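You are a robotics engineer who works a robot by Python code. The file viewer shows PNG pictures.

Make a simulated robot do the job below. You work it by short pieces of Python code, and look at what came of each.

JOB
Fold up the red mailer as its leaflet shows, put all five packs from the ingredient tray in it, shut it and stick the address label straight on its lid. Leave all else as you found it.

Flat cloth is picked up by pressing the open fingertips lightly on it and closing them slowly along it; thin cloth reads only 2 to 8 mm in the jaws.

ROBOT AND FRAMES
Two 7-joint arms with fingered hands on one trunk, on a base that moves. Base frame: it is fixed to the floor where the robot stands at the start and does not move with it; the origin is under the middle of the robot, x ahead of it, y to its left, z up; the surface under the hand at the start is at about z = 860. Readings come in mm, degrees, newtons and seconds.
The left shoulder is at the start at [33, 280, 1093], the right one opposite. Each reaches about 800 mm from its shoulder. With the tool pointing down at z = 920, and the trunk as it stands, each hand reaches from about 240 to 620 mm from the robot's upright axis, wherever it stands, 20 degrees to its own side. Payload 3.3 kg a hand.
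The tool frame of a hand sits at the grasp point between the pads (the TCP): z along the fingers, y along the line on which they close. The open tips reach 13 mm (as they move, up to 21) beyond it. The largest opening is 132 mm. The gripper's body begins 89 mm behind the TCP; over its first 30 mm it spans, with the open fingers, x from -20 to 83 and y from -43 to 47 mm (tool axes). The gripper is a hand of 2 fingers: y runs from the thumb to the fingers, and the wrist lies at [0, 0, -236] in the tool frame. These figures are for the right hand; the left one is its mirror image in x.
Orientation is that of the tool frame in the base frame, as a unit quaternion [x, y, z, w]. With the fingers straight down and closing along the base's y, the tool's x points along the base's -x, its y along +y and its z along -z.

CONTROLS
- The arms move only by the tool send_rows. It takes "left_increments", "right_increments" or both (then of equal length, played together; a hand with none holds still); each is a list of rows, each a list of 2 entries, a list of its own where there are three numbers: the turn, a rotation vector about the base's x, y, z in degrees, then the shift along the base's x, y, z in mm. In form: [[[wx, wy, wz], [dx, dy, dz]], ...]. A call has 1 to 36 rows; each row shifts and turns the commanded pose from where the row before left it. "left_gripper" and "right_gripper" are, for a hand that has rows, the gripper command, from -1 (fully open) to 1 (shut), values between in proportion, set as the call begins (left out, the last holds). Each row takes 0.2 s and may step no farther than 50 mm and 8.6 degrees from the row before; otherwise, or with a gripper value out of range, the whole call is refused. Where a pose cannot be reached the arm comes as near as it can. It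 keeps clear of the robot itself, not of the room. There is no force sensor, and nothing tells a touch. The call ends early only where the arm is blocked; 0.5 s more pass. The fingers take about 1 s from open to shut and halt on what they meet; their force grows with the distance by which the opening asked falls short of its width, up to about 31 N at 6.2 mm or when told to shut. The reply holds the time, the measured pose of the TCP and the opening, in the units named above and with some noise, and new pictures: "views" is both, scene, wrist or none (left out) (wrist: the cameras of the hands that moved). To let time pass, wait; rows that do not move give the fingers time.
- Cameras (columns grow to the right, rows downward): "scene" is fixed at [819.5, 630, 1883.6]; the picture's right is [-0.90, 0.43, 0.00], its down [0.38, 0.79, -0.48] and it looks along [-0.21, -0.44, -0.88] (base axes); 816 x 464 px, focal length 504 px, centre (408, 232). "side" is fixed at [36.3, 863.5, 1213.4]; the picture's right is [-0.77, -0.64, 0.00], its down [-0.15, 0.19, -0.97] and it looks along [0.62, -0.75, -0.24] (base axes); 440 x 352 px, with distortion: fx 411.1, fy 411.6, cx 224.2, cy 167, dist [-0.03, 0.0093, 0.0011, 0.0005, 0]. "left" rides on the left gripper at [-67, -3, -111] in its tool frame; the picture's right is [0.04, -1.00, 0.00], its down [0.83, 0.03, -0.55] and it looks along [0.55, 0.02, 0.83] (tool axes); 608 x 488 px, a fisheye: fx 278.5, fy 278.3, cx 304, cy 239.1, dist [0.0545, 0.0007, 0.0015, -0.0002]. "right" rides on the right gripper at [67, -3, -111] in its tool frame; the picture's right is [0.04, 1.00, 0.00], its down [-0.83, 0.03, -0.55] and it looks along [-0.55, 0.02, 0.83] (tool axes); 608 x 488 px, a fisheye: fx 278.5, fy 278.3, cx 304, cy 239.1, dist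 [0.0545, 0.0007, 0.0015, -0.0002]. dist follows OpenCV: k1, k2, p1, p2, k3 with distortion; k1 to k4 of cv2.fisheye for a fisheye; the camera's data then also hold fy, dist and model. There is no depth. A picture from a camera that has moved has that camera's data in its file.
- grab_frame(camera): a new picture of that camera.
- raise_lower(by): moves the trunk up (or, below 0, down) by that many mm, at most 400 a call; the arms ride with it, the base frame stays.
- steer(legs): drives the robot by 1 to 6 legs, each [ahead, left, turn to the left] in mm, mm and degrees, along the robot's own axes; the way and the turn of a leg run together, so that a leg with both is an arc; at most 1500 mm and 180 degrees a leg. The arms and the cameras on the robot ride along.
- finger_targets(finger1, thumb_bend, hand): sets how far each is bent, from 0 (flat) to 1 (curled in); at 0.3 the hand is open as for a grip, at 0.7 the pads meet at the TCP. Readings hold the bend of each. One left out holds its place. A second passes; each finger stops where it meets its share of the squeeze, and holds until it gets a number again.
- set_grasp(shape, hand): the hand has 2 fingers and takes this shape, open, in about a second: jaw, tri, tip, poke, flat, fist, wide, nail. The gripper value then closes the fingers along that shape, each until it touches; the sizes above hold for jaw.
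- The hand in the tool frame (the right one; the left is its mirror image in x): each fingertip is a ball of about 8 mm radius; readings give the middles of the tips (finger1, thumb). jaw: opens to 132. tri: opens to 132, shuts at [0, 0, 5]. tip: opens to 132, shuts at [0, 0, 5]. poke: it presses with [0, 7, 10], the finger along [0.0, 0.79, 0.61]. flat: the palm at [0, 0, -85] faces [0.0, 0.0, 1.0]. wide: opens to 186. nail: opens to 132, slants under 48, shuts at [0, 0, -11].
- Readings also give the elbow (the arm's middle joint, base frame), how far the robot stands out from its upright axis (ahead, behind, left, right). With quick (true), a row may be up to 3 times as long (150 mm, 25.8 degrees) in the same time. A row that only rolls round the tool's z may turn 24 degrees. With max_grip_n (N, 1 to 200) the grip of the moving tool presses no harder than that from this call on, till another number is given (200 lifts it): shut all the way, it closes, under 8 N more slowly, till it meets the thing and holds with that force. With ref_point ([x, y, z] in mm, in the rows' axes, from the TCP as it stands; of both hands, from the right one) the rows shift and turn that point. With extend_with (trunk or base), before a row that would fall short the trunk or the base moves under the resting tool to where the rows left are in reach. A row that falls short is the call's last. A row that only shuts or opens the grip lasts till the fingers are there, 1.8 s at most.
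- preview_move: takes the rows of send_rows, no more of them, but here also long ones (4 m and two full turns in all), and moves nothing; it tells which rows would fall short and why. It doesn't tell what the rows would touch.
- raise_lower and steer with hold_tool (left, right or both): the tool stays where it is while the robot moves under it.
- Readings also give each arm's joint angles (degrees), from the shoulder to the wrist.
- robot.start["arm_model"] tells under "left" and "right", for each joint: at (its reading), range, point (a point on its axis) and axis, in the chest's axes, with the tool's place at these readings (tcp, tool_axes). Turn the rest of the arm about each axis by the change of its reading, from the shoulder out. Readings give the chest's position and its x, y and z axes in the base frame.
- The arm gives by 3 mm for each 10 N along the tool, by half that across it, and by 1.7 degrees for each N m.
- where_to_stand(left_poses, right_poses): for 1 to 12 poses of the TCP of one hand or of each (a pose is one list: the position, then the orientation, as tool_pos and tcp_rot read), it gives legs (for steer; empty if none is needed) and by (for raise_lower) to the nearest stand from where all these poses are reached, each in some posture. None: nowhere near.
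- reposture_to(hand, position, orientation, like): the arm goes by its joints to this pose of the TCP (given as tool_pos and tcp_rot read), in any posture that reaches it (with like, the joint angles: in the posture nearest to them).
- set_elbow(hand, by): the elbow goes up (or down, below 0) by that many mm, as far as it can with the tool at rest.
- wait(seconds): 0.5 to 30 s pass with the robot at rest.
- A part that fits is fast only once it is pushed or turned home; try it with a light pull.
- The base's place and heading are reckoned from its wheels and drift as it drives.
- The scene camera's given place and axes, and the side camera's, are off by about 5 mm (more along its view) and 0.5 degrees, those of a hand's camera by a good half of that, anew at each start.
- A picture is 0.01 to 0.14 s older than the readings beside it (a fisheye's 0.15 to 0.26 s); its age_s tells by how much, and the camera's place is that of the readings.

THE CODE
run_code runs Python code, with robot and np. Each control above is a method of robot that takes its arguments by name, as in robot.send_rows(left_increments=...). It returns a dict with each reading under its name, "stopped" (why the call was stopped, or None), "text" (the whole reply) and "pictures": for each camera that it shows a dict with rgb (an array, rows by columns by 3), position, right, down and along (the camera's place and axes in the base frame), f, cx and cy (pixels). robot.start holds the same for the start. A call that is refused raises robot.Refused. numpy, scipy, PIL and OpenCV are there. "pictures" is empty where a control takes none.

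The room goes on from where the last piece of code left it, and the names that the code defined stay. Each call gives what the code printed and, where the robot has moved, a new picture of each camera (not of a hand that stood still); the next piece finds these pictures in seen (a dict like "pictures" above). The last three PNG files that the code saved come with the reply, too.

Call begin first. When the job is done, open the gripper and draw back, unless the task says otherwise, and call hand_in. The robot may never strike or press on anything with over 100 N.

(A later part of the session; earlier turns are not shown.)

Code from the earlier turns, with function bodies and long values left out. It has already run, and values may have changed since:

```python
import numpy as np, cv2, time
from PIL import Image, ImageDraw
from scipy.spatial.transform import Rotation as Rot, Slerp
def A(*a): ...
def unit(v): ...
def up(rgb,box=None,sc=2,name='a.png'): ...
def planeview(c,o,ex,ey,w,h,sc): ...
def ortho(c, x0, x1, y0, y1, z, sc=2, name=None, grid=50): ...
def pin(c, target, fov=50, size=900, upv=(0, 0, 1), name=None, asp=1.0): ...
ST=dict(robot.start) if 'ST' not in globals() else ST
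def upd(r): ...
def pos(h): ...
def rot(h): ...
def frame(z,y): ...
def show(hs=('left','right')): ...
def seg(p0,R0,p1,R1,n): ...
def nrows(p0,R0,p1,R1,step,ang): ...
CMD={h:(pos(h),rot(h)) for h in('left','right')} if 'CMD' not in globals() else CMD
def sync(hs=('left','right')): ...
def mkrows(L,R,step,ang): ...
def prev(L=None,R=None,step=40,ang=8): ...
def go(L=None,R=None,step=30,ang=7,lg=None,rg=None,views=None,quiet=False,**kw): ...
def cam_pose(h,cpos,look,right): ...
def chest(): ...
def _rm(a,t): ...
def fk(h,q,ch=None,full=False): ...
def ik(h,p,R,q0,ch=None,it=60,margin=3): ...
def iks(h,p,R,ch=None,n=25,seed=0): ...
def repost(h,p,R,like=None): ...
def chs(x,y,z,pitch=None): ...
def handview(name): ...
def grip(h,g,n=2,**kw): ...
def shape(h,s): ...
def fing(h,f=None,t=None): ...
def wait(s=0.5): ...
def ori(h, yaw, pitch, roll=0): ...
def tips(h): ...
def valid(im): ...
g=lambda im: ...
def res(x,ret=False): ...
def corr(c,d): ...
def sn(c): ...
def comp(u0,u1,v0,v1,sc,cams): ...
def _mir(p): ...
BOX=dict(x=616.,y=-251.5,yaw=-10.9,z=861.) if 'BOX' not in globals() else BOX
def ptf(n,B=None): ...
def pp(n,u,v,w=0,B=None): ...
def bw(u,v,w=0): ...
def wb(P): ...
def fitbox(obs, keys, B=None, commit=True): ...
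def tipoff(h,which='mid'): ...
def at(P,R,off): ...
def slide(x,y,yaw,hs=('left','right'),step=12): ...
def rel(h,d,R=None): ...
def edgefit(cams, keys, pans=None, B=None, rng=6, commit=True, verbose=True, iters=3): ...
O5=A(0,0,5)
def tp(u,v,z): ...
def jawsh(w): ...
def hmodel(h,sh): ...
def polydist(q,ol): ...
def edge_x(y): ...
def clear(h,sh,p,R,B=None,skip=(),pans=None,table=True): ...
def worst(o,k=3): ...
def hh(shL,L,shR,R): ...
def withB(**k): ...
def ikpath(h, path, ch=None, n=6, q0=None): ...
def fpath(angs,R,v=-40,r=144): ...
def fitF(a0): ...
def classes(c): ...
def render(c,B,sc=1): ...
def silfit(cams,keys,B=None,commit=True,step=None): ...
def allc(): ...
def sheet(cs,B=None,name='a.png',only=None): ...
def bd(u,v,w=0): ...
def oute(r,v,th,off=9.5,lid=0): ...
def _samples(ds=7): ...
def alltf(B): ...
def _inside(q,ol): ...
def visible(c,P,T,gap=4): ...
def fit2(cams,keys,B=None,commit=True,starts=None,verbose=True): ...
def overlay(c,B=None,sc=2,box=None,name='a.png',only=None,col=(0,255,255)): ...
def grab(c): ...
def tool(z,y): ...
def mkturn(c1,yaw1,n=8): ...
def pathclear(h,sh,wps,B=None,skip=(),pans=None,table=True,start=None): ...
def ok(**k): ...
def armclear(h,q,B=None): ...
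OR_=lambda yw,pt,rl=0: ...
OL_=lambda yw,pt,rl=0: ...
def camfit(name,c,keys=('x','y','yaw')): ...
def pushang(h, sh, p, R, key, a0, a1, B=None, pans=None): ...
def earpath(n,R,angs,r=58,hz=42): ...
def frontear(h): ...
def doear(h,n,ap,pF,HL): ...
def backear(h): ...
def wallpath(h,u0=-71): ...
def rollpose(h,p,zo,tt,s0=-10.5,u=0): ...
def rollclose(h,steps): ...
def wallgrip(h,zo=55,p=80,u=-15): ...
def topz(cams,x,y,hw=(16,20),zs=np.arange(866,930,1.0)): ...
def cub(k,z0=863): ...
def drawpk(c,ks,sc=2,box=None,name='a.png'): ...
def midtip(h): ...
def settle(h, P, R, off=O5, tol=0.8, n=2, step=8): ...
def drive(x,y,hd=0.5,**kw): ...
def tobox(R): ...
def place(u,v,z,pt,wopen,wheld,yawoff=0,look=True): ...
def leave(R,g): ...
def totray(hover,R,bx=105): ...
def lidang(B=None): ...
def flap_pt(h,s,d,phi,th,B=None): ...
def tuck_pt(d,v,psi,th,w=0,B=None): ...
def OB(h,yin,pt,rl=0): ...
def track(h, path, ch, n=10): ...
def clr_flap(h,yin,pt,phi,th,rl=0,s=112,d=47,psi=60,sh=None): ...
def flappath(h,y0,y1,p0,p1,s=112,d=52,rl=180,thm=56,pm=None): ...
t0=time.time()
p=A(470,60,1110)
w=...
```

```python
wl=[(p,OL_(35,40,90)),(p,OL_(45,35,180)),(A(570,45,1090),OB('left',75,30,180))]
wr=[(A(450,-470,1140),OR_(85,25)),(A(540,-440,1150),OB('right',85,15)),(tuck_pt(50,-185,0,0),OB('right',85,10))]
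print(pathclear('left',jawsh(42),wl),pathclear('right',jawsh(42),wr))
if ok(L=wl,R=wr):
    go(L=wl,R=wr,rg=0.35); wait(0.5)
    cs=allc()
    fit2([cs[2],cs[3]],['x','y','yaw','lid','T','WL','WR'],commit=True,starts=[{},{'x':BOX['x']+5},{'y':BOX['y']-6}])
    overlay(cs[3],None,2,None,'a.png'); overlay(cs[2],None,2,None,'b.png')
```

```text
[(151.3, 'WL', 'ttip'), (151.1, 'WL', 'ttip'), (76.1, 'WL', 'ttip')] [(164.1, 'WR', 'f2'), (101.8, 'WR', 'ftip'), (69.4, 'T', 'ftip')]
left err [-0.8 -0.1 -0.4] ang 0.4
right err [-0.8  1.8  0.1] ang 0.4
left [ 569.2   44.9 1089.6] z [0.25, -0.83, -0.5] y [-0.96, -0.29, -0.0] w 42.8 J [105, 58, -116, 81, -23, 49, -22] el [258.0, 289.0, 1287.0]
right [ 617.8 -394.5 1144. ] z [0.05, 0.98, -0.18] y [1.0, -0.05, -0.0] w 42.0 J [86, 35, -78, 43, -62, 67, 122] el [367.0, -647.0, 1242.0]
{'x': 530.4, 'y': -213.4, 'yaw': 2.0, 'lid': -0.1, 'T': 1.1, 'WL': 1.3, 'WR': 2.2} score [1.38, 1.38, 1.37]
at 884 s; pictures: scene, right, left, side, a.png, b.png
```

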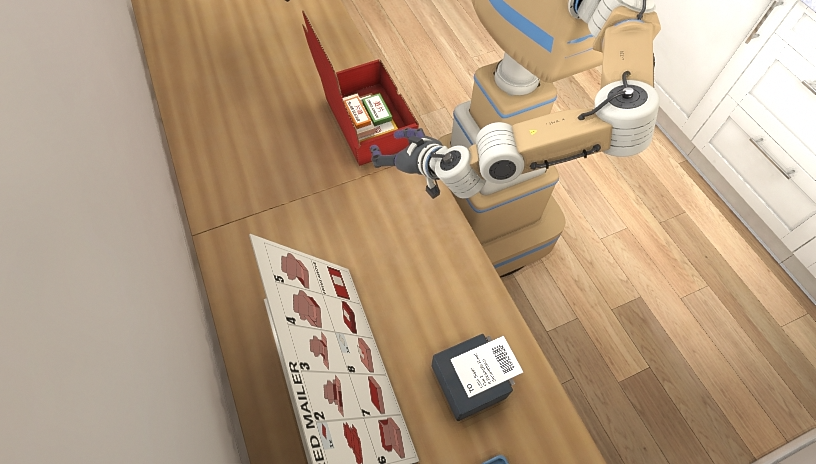

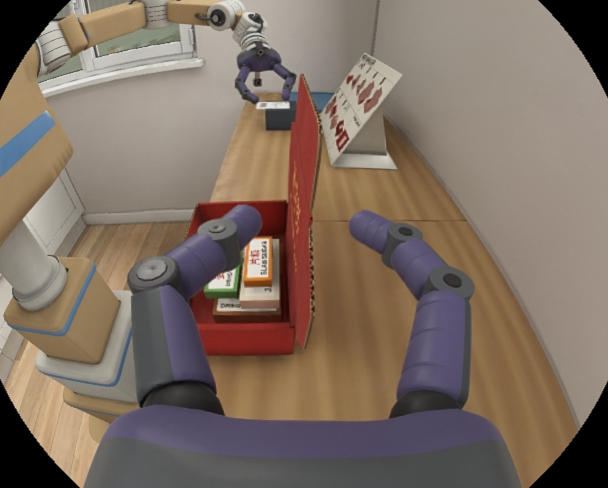

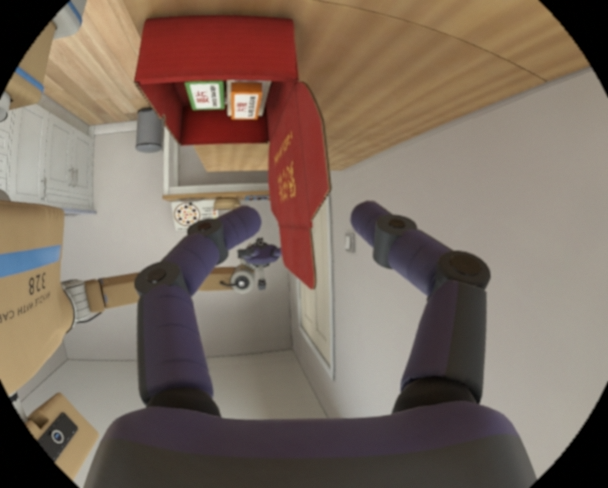

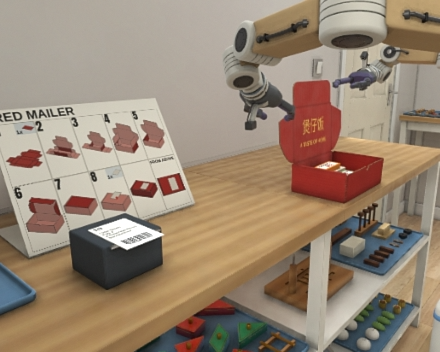

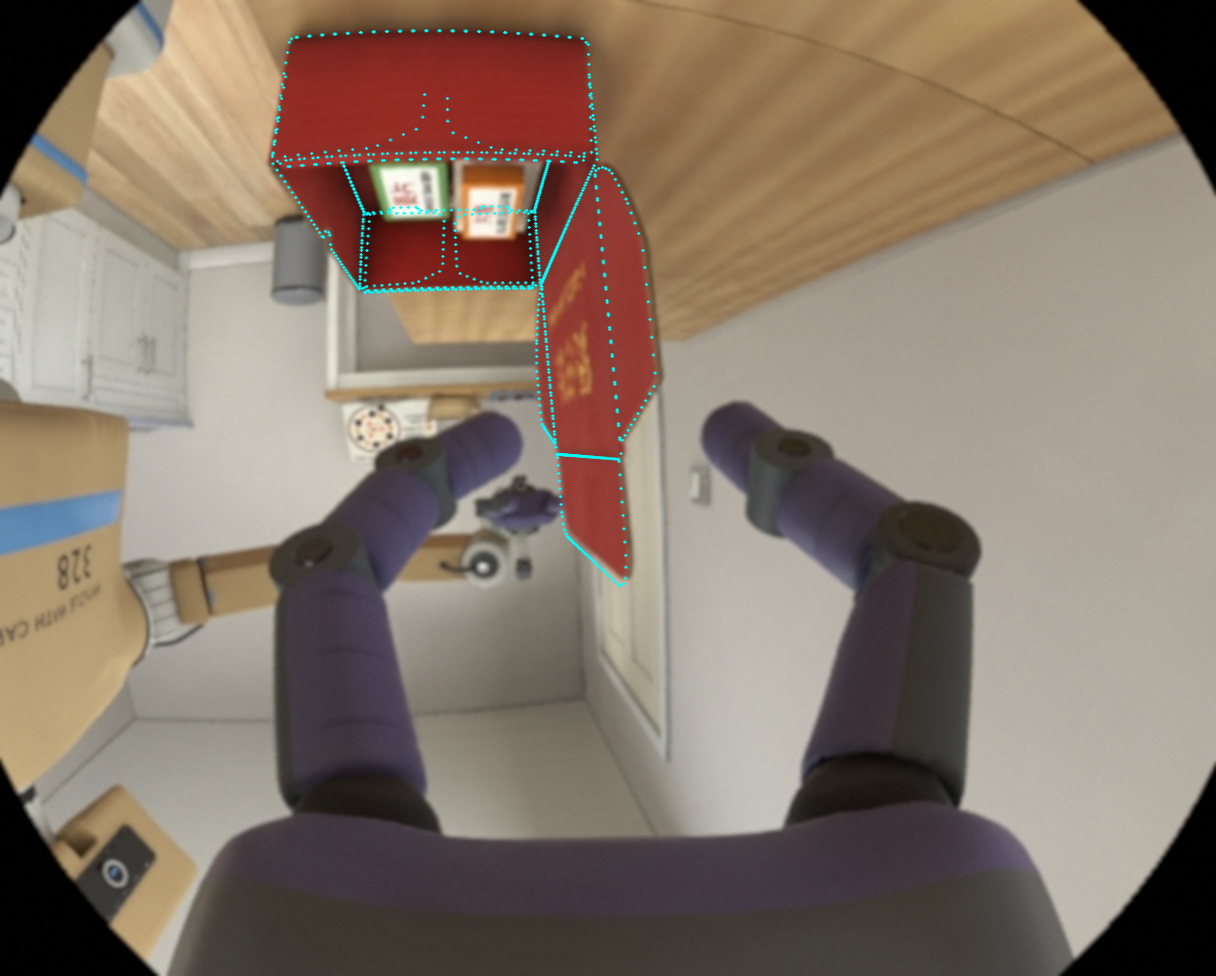

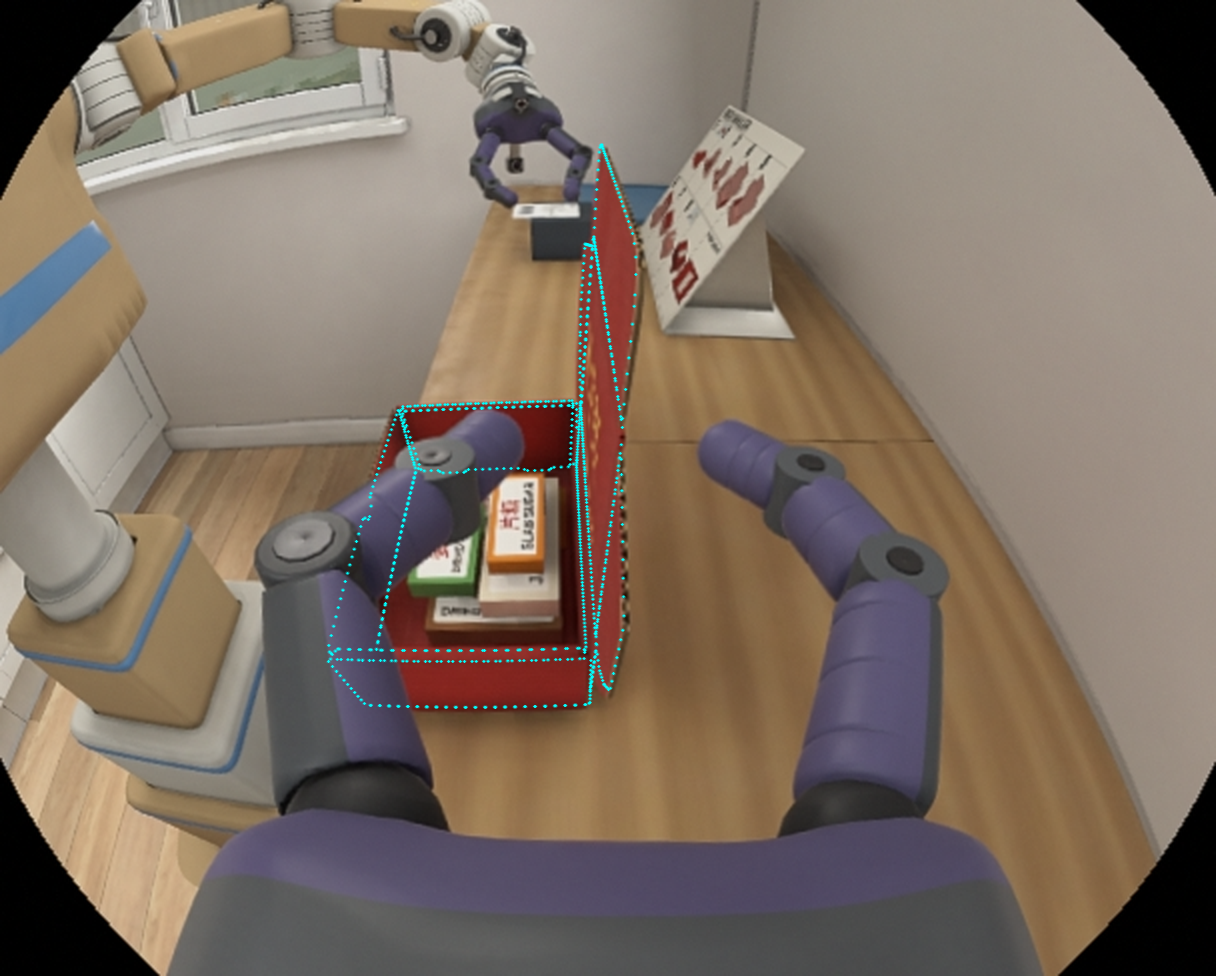

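```python
th0=lidang(); print(th0)
def rotv(a): return Rot.from_rotvec(-np.radians(a)*unit(bd(0,1)))
RT0=OB('right',88,8)
def tuckpose(psi,th,lead=0,off=O5,d=48,v=-90): return at(tuck_pt(d,v,psi,th),rotv(psi+th+lead)*RT0,off)
path=[tuckpose(0,th0)]+[tuckpose(a,th0+10*a/100,8*min(1,a/20)) for a in range(10,101,10)]
print(prev(R=path).split('\n')[0])
for a in (0,30,60,100):
    B=withB(T=a,lid=th0+10*a/100+90-BOX['B']); print(a,worst(clear('right',jawsh(3),*tuckpose(a,th0+10*a/100,8*min(1,a/20)),B,skip=[('T','ftip'),('T','ttip'),('T','f3'),('T','t3')]),2))
go(R=tuckpose(0,th0),step=15,rg=0.55)
c=grab('right'); overlay(c,None,2,(150,50,480,380),'a.png',only=['T','lid']);
```

```text
-3.0999999999999943
every row is in reach
0 [(7.6, 'T', 't2'), (39.9, 'lid', 'ftip')]
30 [(7.8, 'T', 't2'), (38.8, 'lid', 'ttip')]
60 [(7.8, 'T', 't2'), (38.8, 'lid', 'ttip')]
100 [(7.8, 'T', 't2'), (28.2, 'WR', 't1')]
right err [-0.5  0.1  0.6] ang 0.3
right [ 628.1 -304.9 1142.9] z [-0.01, 0.99, -0.15] y [1.0, 0.0, -0.05] w 29.2 J [85, 22, -76, 36, -58, 64, 127] el [390.0, -583.0, 1233.0]
at 886 s; pictures: scene, right, side, a.png
```

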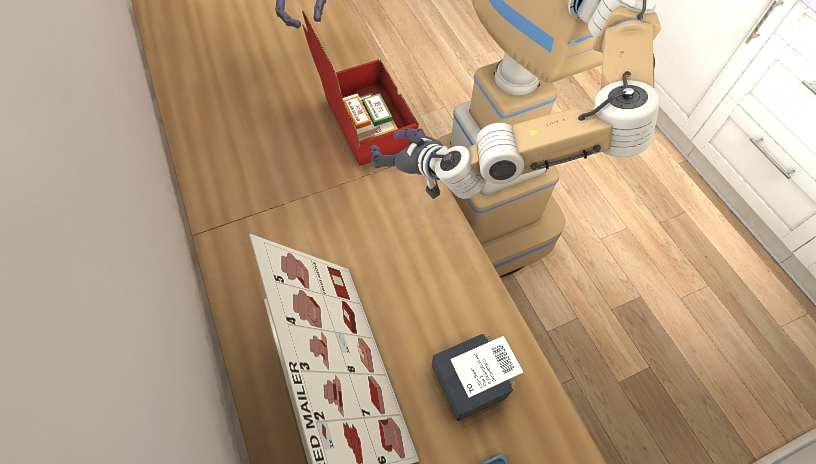

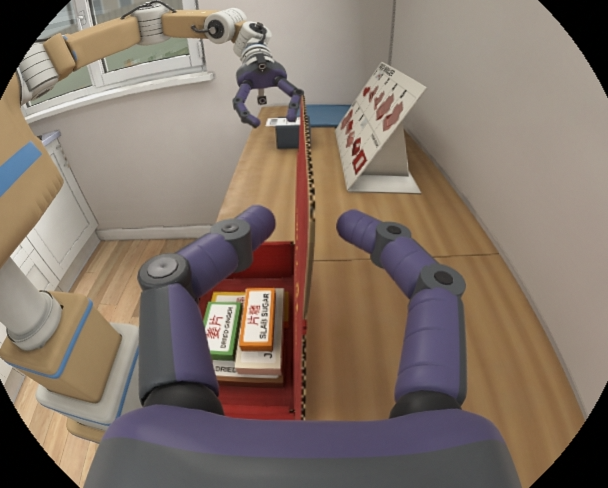

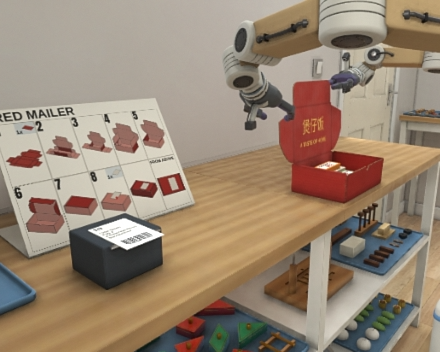

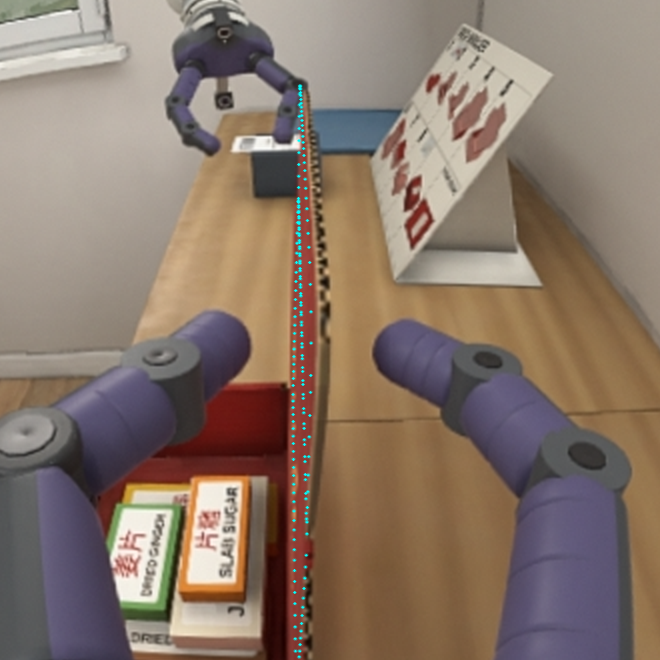

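```python
grip('right',1,n=3,max_grip_n=22); off=tipoff('right'); print(ST['right_width'],ST['right_fingertips'])
def tp_(a): return tuckpose(a,th0+10*a/100,8*min(1,a/20),off)
go(R=[tp_(a) for a in (0,8,16,24,32,40)],step=6,ang=5); print(ST['right_width'],ST['right_fingertips'])
wait(0.5); cs=allc()
Bt=fit2([cs[3],cs[2]],['x','y','yaw','lid','T'],B=withB(T=40,lid=BOX['lid']+4),commit=False,starts=[{},{'T':30,'lid':8}])
overlay(cs[3],Bt,3,(110,0,400,340),'a.png');
```

```text
0.1 [[-0.2, 7.7, 4.2], [0.4, -5.2, 4.0]]
right err [-3.7 -0.1  6. ] ang 0.7
right [ 578.8 -305.8 1135.4] z [0.1, 0.99, -0.06] y [0.66, -0.02, 0.75] w 0.2 J [61, 39, -50, 79, -44, 39, 93] el [330.0, -669.0, 1154.0]
0.2 [[-0.1, 9.3, 4.8], [0.4, -3.4, 3.7]]
{'x': 532.4, 'y': -214.8, 'yaw': 1.8, 'lid': 9.4, 'T': 19.6} score [1.37, 1.37]
at 892 s; pictures: scene, right, side, a.png
```

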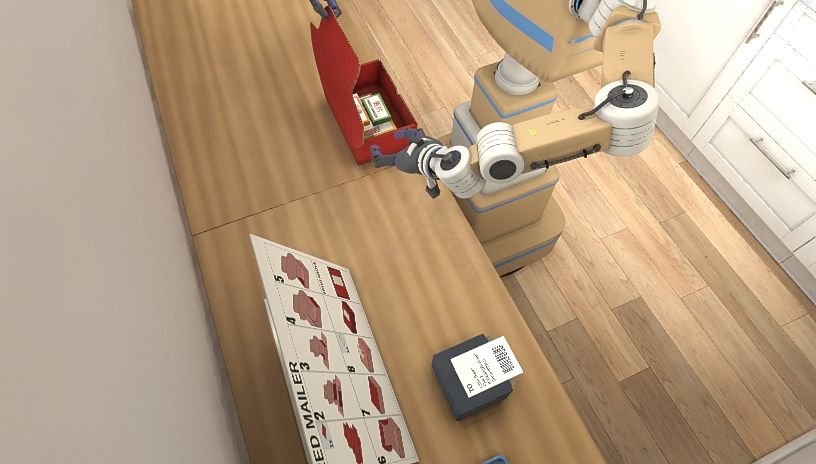

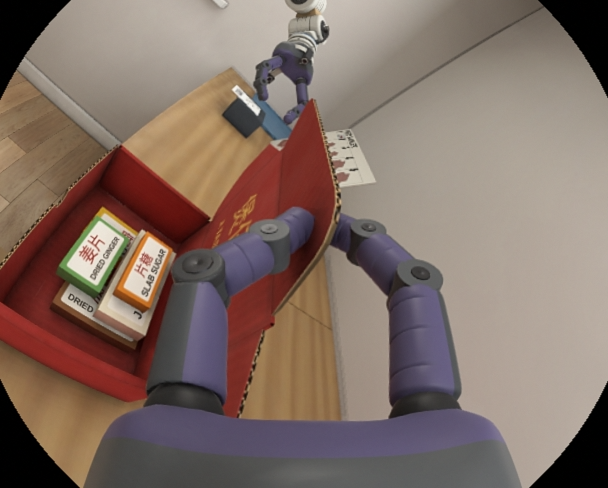

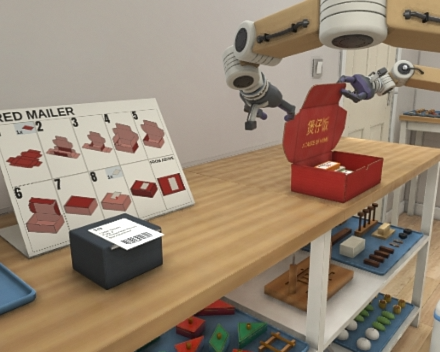

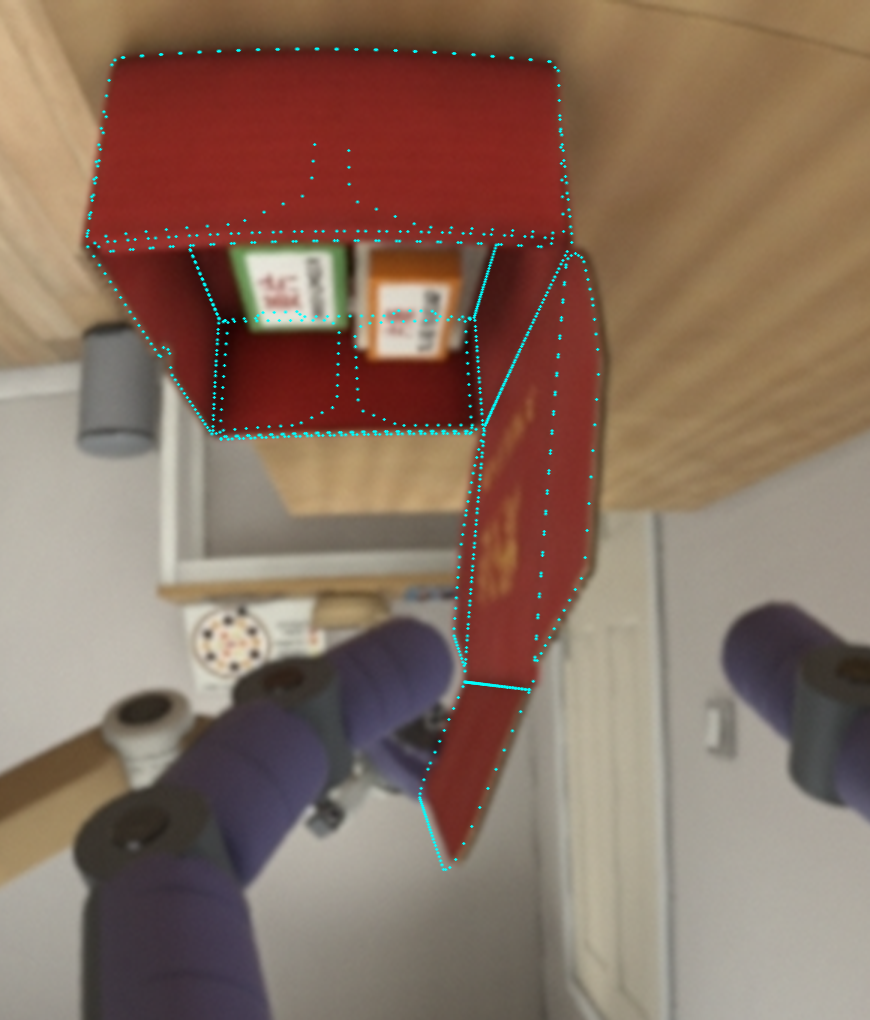

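```python
def err(h): 
    e=pos(h)-CMD[h][0]; w=np.degrees((rot(h)*CMD[h][1].inv()).as_rotvec()); print(h,'err',e,'rot',w,'tips',ST[h+'_fingertips'],'bend',ST[h+'_bend'])
err('right'); show(['right']); print(ST['chest position'])
m=midtip('right'); Rm,t=ptf('T',Bt); print('pinch in tuck frame',(m-t)@Rm-A(313,0,0))
H=pp('lid',156.5,-90,0,Bt); print(np.linalg.norm(m-H))
overlay(cs[2],Bt,2,None,'b.png');
```

```text
right err [-3.8 -0.1  5.9] rot [ 0.4  0.3 -0.2] tips [[-0.1, 9.3, 4.8], [0.4, -3.4, 3.7]] bend [0.69, 0.7]
right [ 578.7 -305.8 1135.3] z [0.1, 0.99, -0.06] y [0.66, -0.02, 0.75] w 0.2 J [61, 39, -50, 79, -44, 40, 93] el [329.0, -667.0, 1152.0]
[83.3, -227.1, 1254.1]
pinch in tuck frame [ 49.  -88.3  -0.8]
203.5850235640694
at 892 s; pictures: b.png
```

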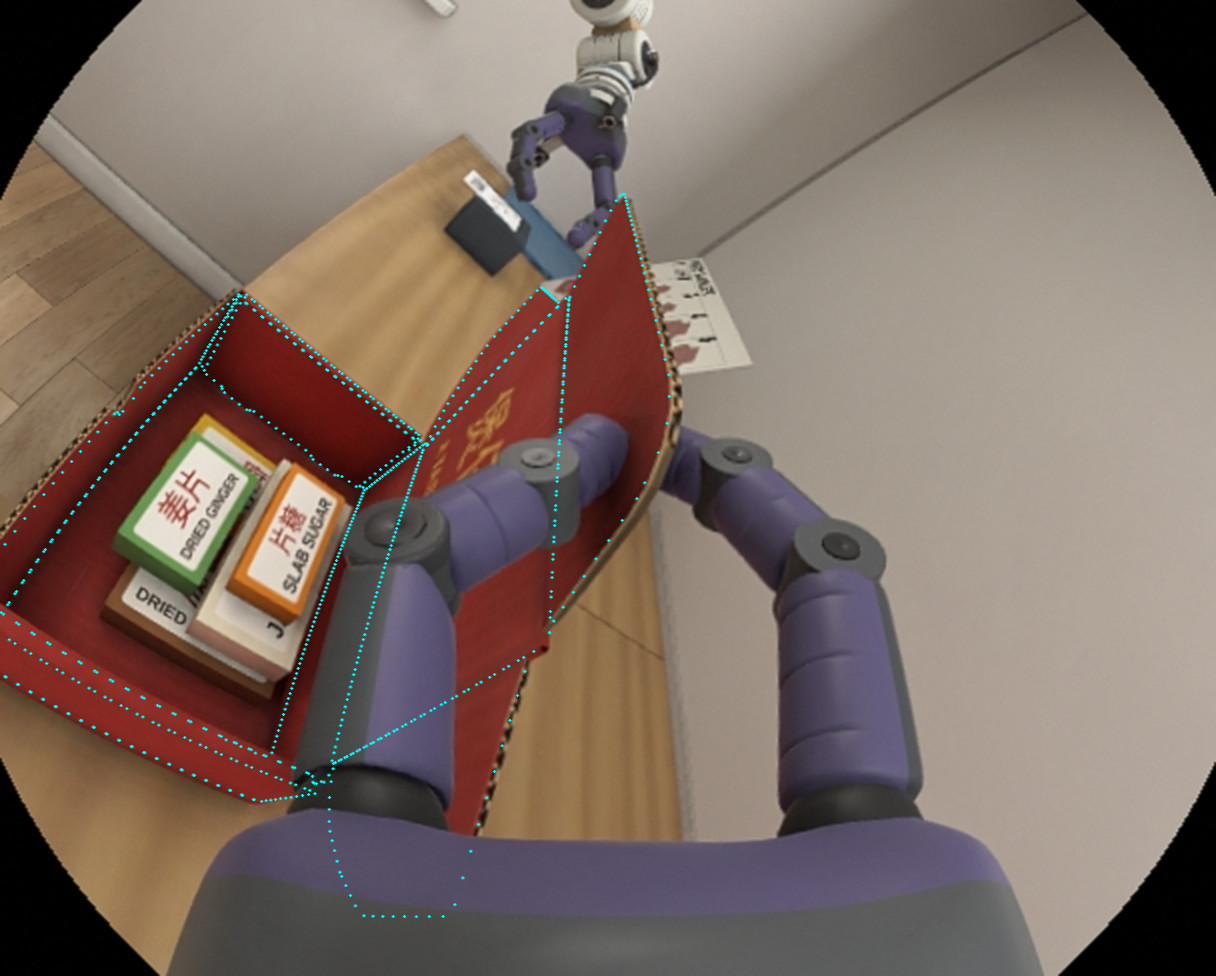

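```python
for a in (46,52,60,70):
    go(R=[tuckpose(a,th0+10*a/100,8*(1-(a-40)/60),off)],step=5,ang=4,quiet=True); print(a,end=' '); err('right')
wait(0.5); cs=allc()
Bt=fit2([cs[3],cs[2]],['x','y','yaw','lid','T'],B=withB(T=62,lid=10),commit=False,starts=[{},{'T':50,'lid':12},{'T':72}])
overlay(cs[3],Bt,3,(110,0,400,340),'a.png');
```

```text
right err [-4.  -0.2  5.9] ang 0.5
46 right err [-4.  -0.2  5.9] rot [ 0.4  0.3 -0.2] tips [[-0.1, 9.3, 4.8], [-0.3, -3.3, 3.1]] bend [0.69, 0.7]
right err [-4.2 -0.3  6. ] ang 0.3
52 right err [-4.2 -0.3  6. ] rot [ 0.3 -0.1 -0.1] tips [[-0.1, 9.3, 4.8], [-0.3, -3.3, 3.1]] bend [0.69, 0.7]
right err [-4.9  1.1  5. ] ang 0.3
60 right err [-4.9  1.1  5. ] rot [ 0.3  0.1 -0. ] tips [[-0.1, 9.3, 4.8], [-0.3, -3.3, 3.1]] bend [0.69, 0.7]
right err [-3.3 -1.6  3.6] ang 0.4
70 right err [-3.3 -1.6  3.6] rot [0.3 0.  0.2] tips [[-0.1, 9.3, 4.8], [0.5, -4.1, 3.7]] bend [0.69, 0.7]
{'x': 532.6, 'y': -215.5, 'yaw': 1.8, 'lid': 9.3, 'T': 62.3} score [1.34, 1.34, 1.34]
at 896 s; pictures: scene, right, side, a.png
```

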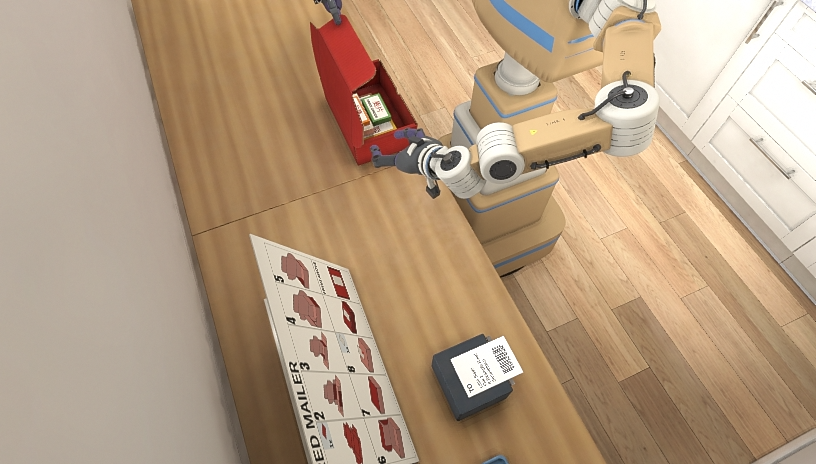

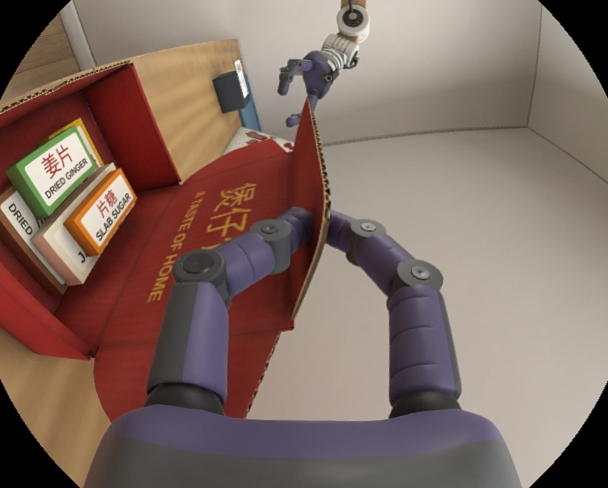

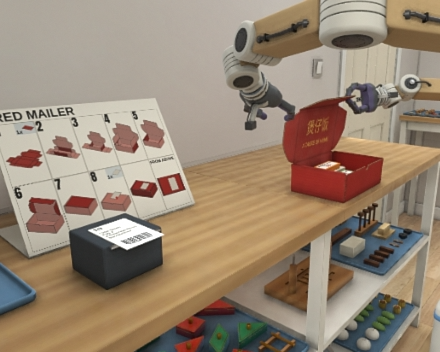

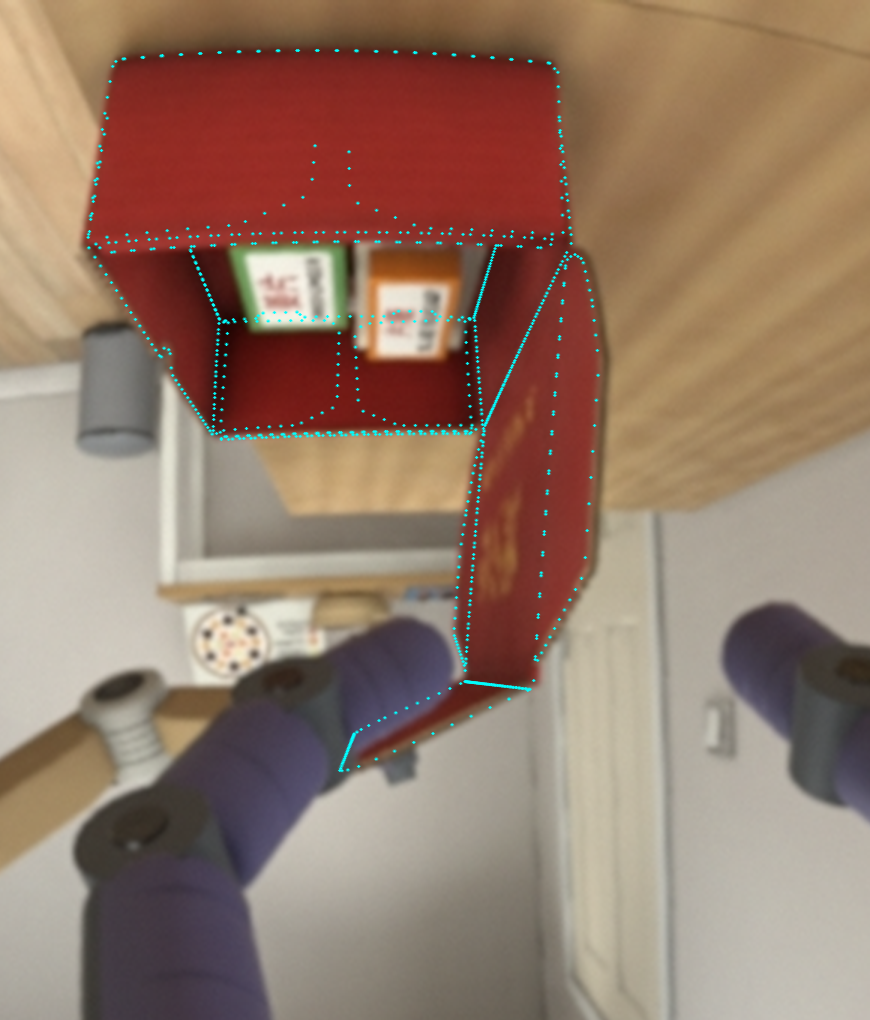

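```python
for a in (80,90,102):
    go(R=[tuckpose(a,th0+10*a/100,2,off)],step=5,ang=4,quiet=True); print(a,end=' '); err('right')
wait(0.5); cs=allc(); err('right')
Bt=fit2([cs[3],cs[2]],['x','y','yaw','lid','T'],B=withB(T=96,lid=12),commit=False,starts=[{},{'T':88,'lid':14},{'T':104}])
i1=overlay(cs[3],Bt,2.5,(110,0,400,340),None)
Image.fromarray(i1).save('a.png')
```

```text
right err [-3.3 -0.8  3.6] ang 0.4
80 right err [-3.3 -0.8  3.6] rot [ 0.3  0.1 -0.1] tips [[-0.1, 9.3, 4.8], [0.5, -4.1, 3.7]] bend [0.69, 0.7]
right err [-4.   0.6  3.6] ang 0.3
90 right err [-4.   0.6  3.6] rot [ 0.2 -0.1  0. ] tips [[-0.1, 9.3, 4.8], [0.5, -4.1, 3.7]] bend [0.69, 0.7]
right err [-4.1  0.7  2.7] ang 0.1
102 right err [-4.1  0.7  2.7] rot [-0.1 -0.   0. ] tips [[-0.4, 9.2, 4.4], [0.5, -4.1, 3.7]] bend [0.7, 0.7]
right err [-4.3  0.2  2.9] rot [-0.1 -0.1 -0.1] tips [[-0.4, 9.2, 4.4], [0.5, -4.1, 3.7]] bend [0.7, 0.7]
{'x': 533.0, 'y': -214.7, 'yaw': 1.9, 'lid': 11.2, 'T': 96.8} score [1.5, 1.5, 1.5]
at 900 s; pictures: scene, right, side, a.png
```

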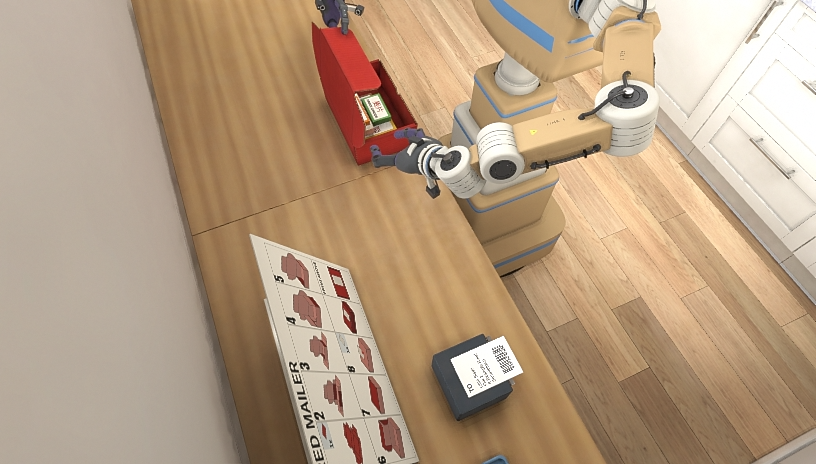

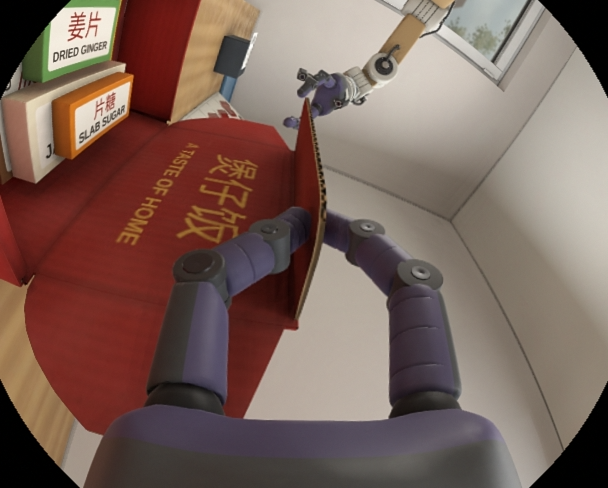

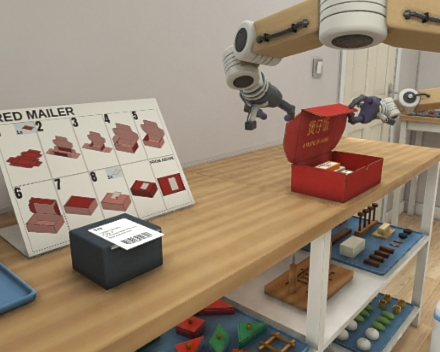

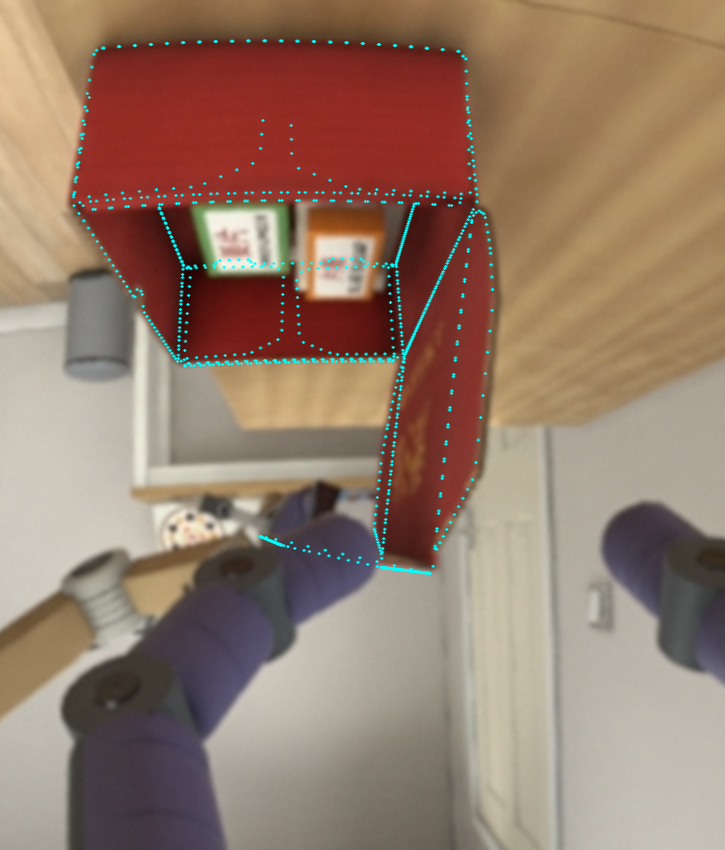

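```python
for a in (90,78,68):
    go(R=[tuckpose(a,th0+10*a/100-3*(102-a)/34,0,off)],step=6,ang=5,quiet=True); print(a,end=' '); err('right')
grip('right',0.45,n=3); err('right')
go(R=rel('right',-70*rot('right').as_matrix()[:,2]),step=15,quiet=True); err('right')
go(L=rel('left',[0,0,35]),quiet=True)
wait(0.5); cs=allc()
fit2([cs[3],cs[2]],['x','y','yaw','lid','T'],B=withB(T=62,lid=5),commit=True,starts=[{},{'T':52,'lid':8},{'T':72}])
overlay(cs[3],None,2.5,(110,0,400,340),'a.png'); overlay(cs[2],None,2,None,'b.png');
```

```text
90 right err [-3.2  0.1  1.6] rot [ 0.1  0.3 -0.1] tips [[-0.4, 9.2, 4.4], [0.5, -4.1, 3.7]] bend [0.7, 0.7]
78 right err [-0.8  0.3  0.2] rot [-0.1  0.2 -0. ] tips [[-0.4, 9.2, 4.4], [0.5, -4.1, 3.7]] bend [0.7, 0.7]
68 right err [-1.9 -0.8  0.8] rot [-0.   0.2 -0.1] tips [[-0.4, 9.2, 4.4], [0.5, -4.1, 3.7]] bend [0.7, 0.7]
right err [-1.8 -0.8  0.5] rot [-0.   0.2 -0.1] tips [[-0.3, 26.6, 5.5], [-0.3, -26.8, 5.2]] bend [0.59, 0.59]
right err [-2.2  0.7  1. ] rot [-0.   0.2 -0.1] tips [[-0.3, 26.6, 5.5], [-0.3, -26.8, 5.2]] bend [0.59, 0.59]
{'x': 531.3, 'y': -216.2, 'yaw': 1.6, 'lid': 1.1, 'T': 65.2} score [1.27, 1.27, 1.27]
at 909 s; pictures: scene, right, left, side, a.png, b.png
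```

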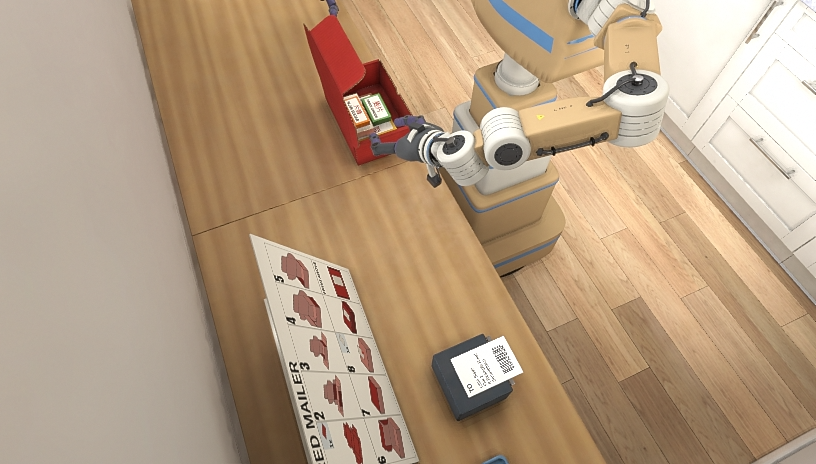

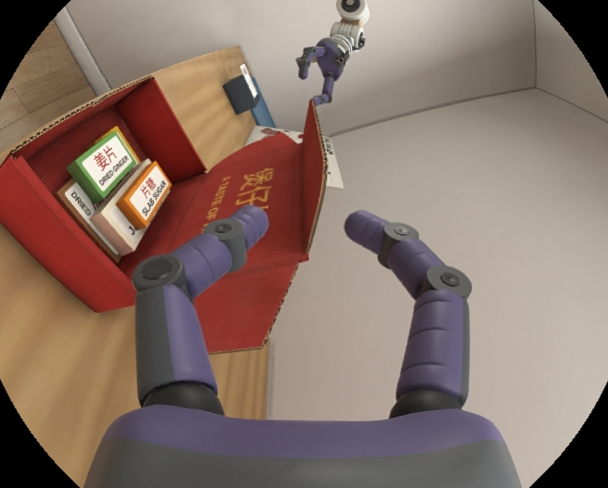

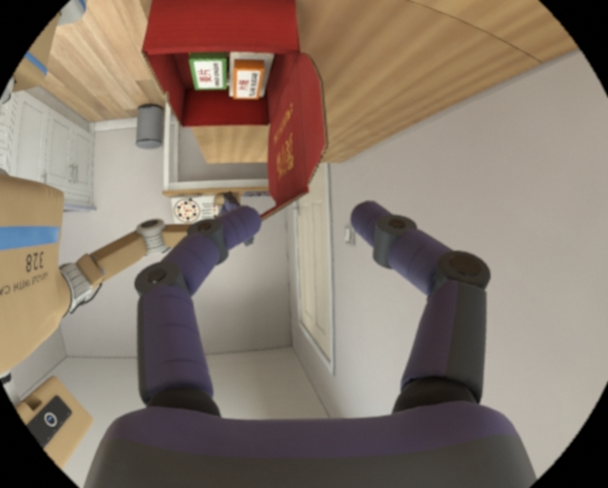

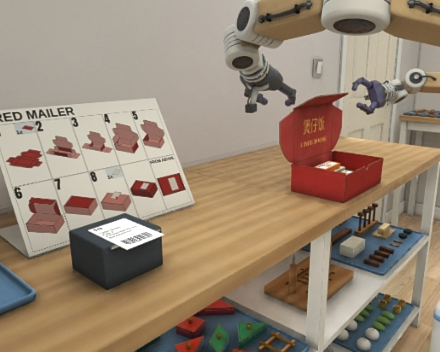

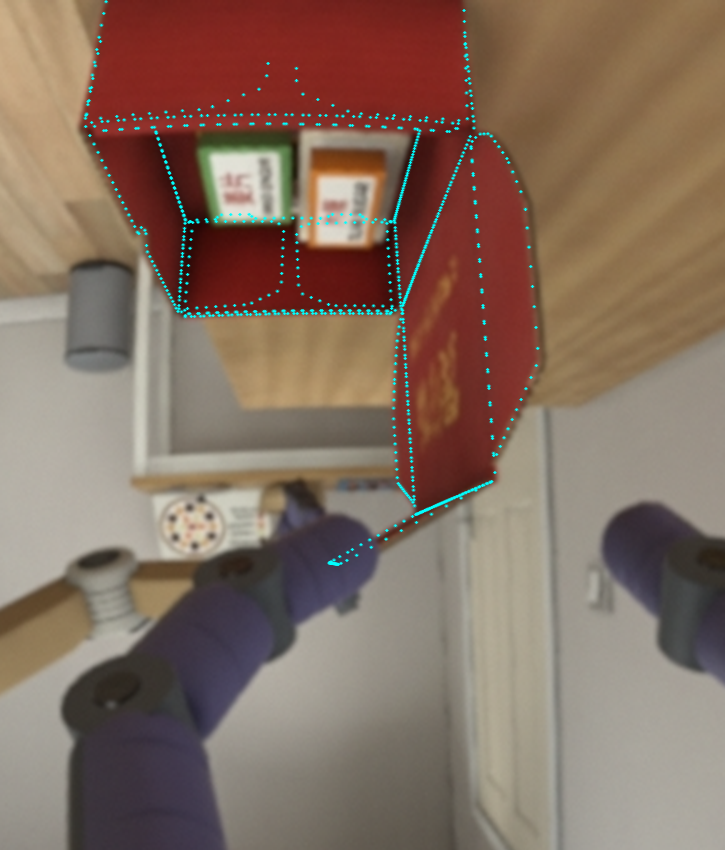

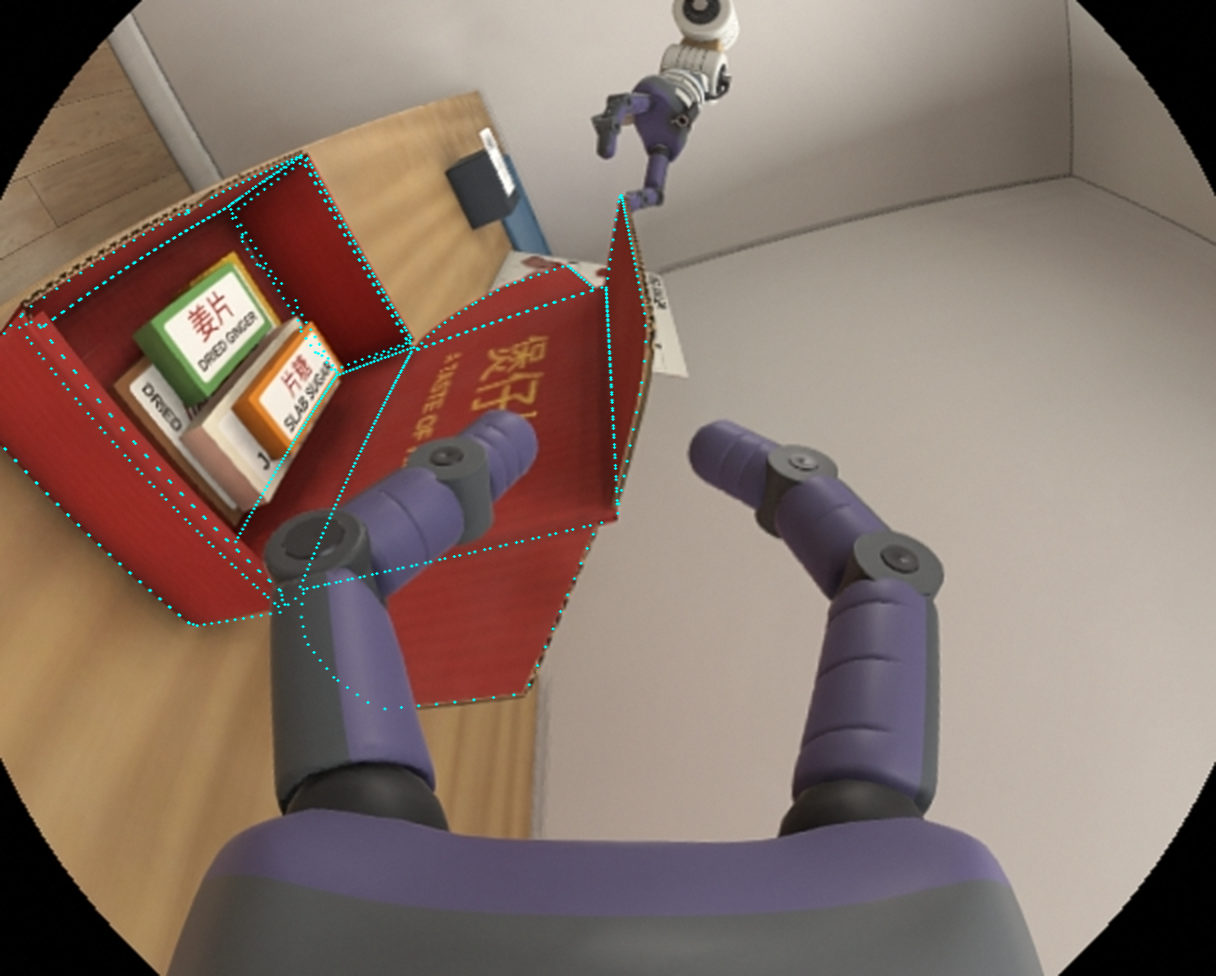

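```python
pr=tp(45,-262,1110); pl=tp(45,262,1110)
wr=[(tp(45,-235,1120),OB('right',80,20,-90)),(pr,OB('right',75,28,-140)),(pr,OB('right',72,30,-180))]
wl=[(pl,OB('left',72,30,180))]
print(pathclear('right',jawsh(36),wr))
if ok(L=wl,R=wr):
    go(L=wl,R=wr)
    bx,by,bh=ST['robot x, y, heading']; T=tp(-533,0,0)
    print(T)
    drive(T[0],T[1],hd=bh); show()
```

```text
[(52.4, 'T', 'ftip'), (70.9, 'WR', 'ttip'), (88.6, 'WR', 'ttip')]
left err [-0.6 -0.5 -0.1] ang 0.3
right err [-2.  -0.3  1.7] ang 0.3
left [ 568.4   46.5 1109.9] z [0.29, -0.82, -0.5] y [-0.94, -0.33, 0.0] w 42.8 J [110, 60, -119, 85, -22, 47, -17] el [243.0, 297.0, 1295.0]
right [ 581.6 -477.1 1111.7] z [0.24, 0.83, -0.5] y [-0.96, 0.28, -0.0] w 36.9 J [100, 62, -99, 84, -38, 44, -26] el [273.0, -749.0, 1275.0]
[  -1.5 -231.1    0. ]
leg [-79.  -3.   0.] stopped None base [0.5, -236.4, 1.7] chest [2.3, -232.5, 1252.7] out [558.0, 303.0, 587.0, 587.0]
left [ 491.2   41.  1109.3] z [0.29, -0.82, -0.5] y [-0.94, -0.34, 0.0] w 42.8 J [110, 60, -119, 85, -22, 47, -17] el [166.0, 292.0, 1296.0]
right [ 501.3 -481.5 1111. ] z [0.24, 0.83, -0.5] y [-0.96, 0.28, 0.0] w 36.9 J [100, 62, -99, 84, -38, 44, -26] el [192.0, -751.0, 1276.0]
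at 915 s; pictures: scene, right, left, side
```

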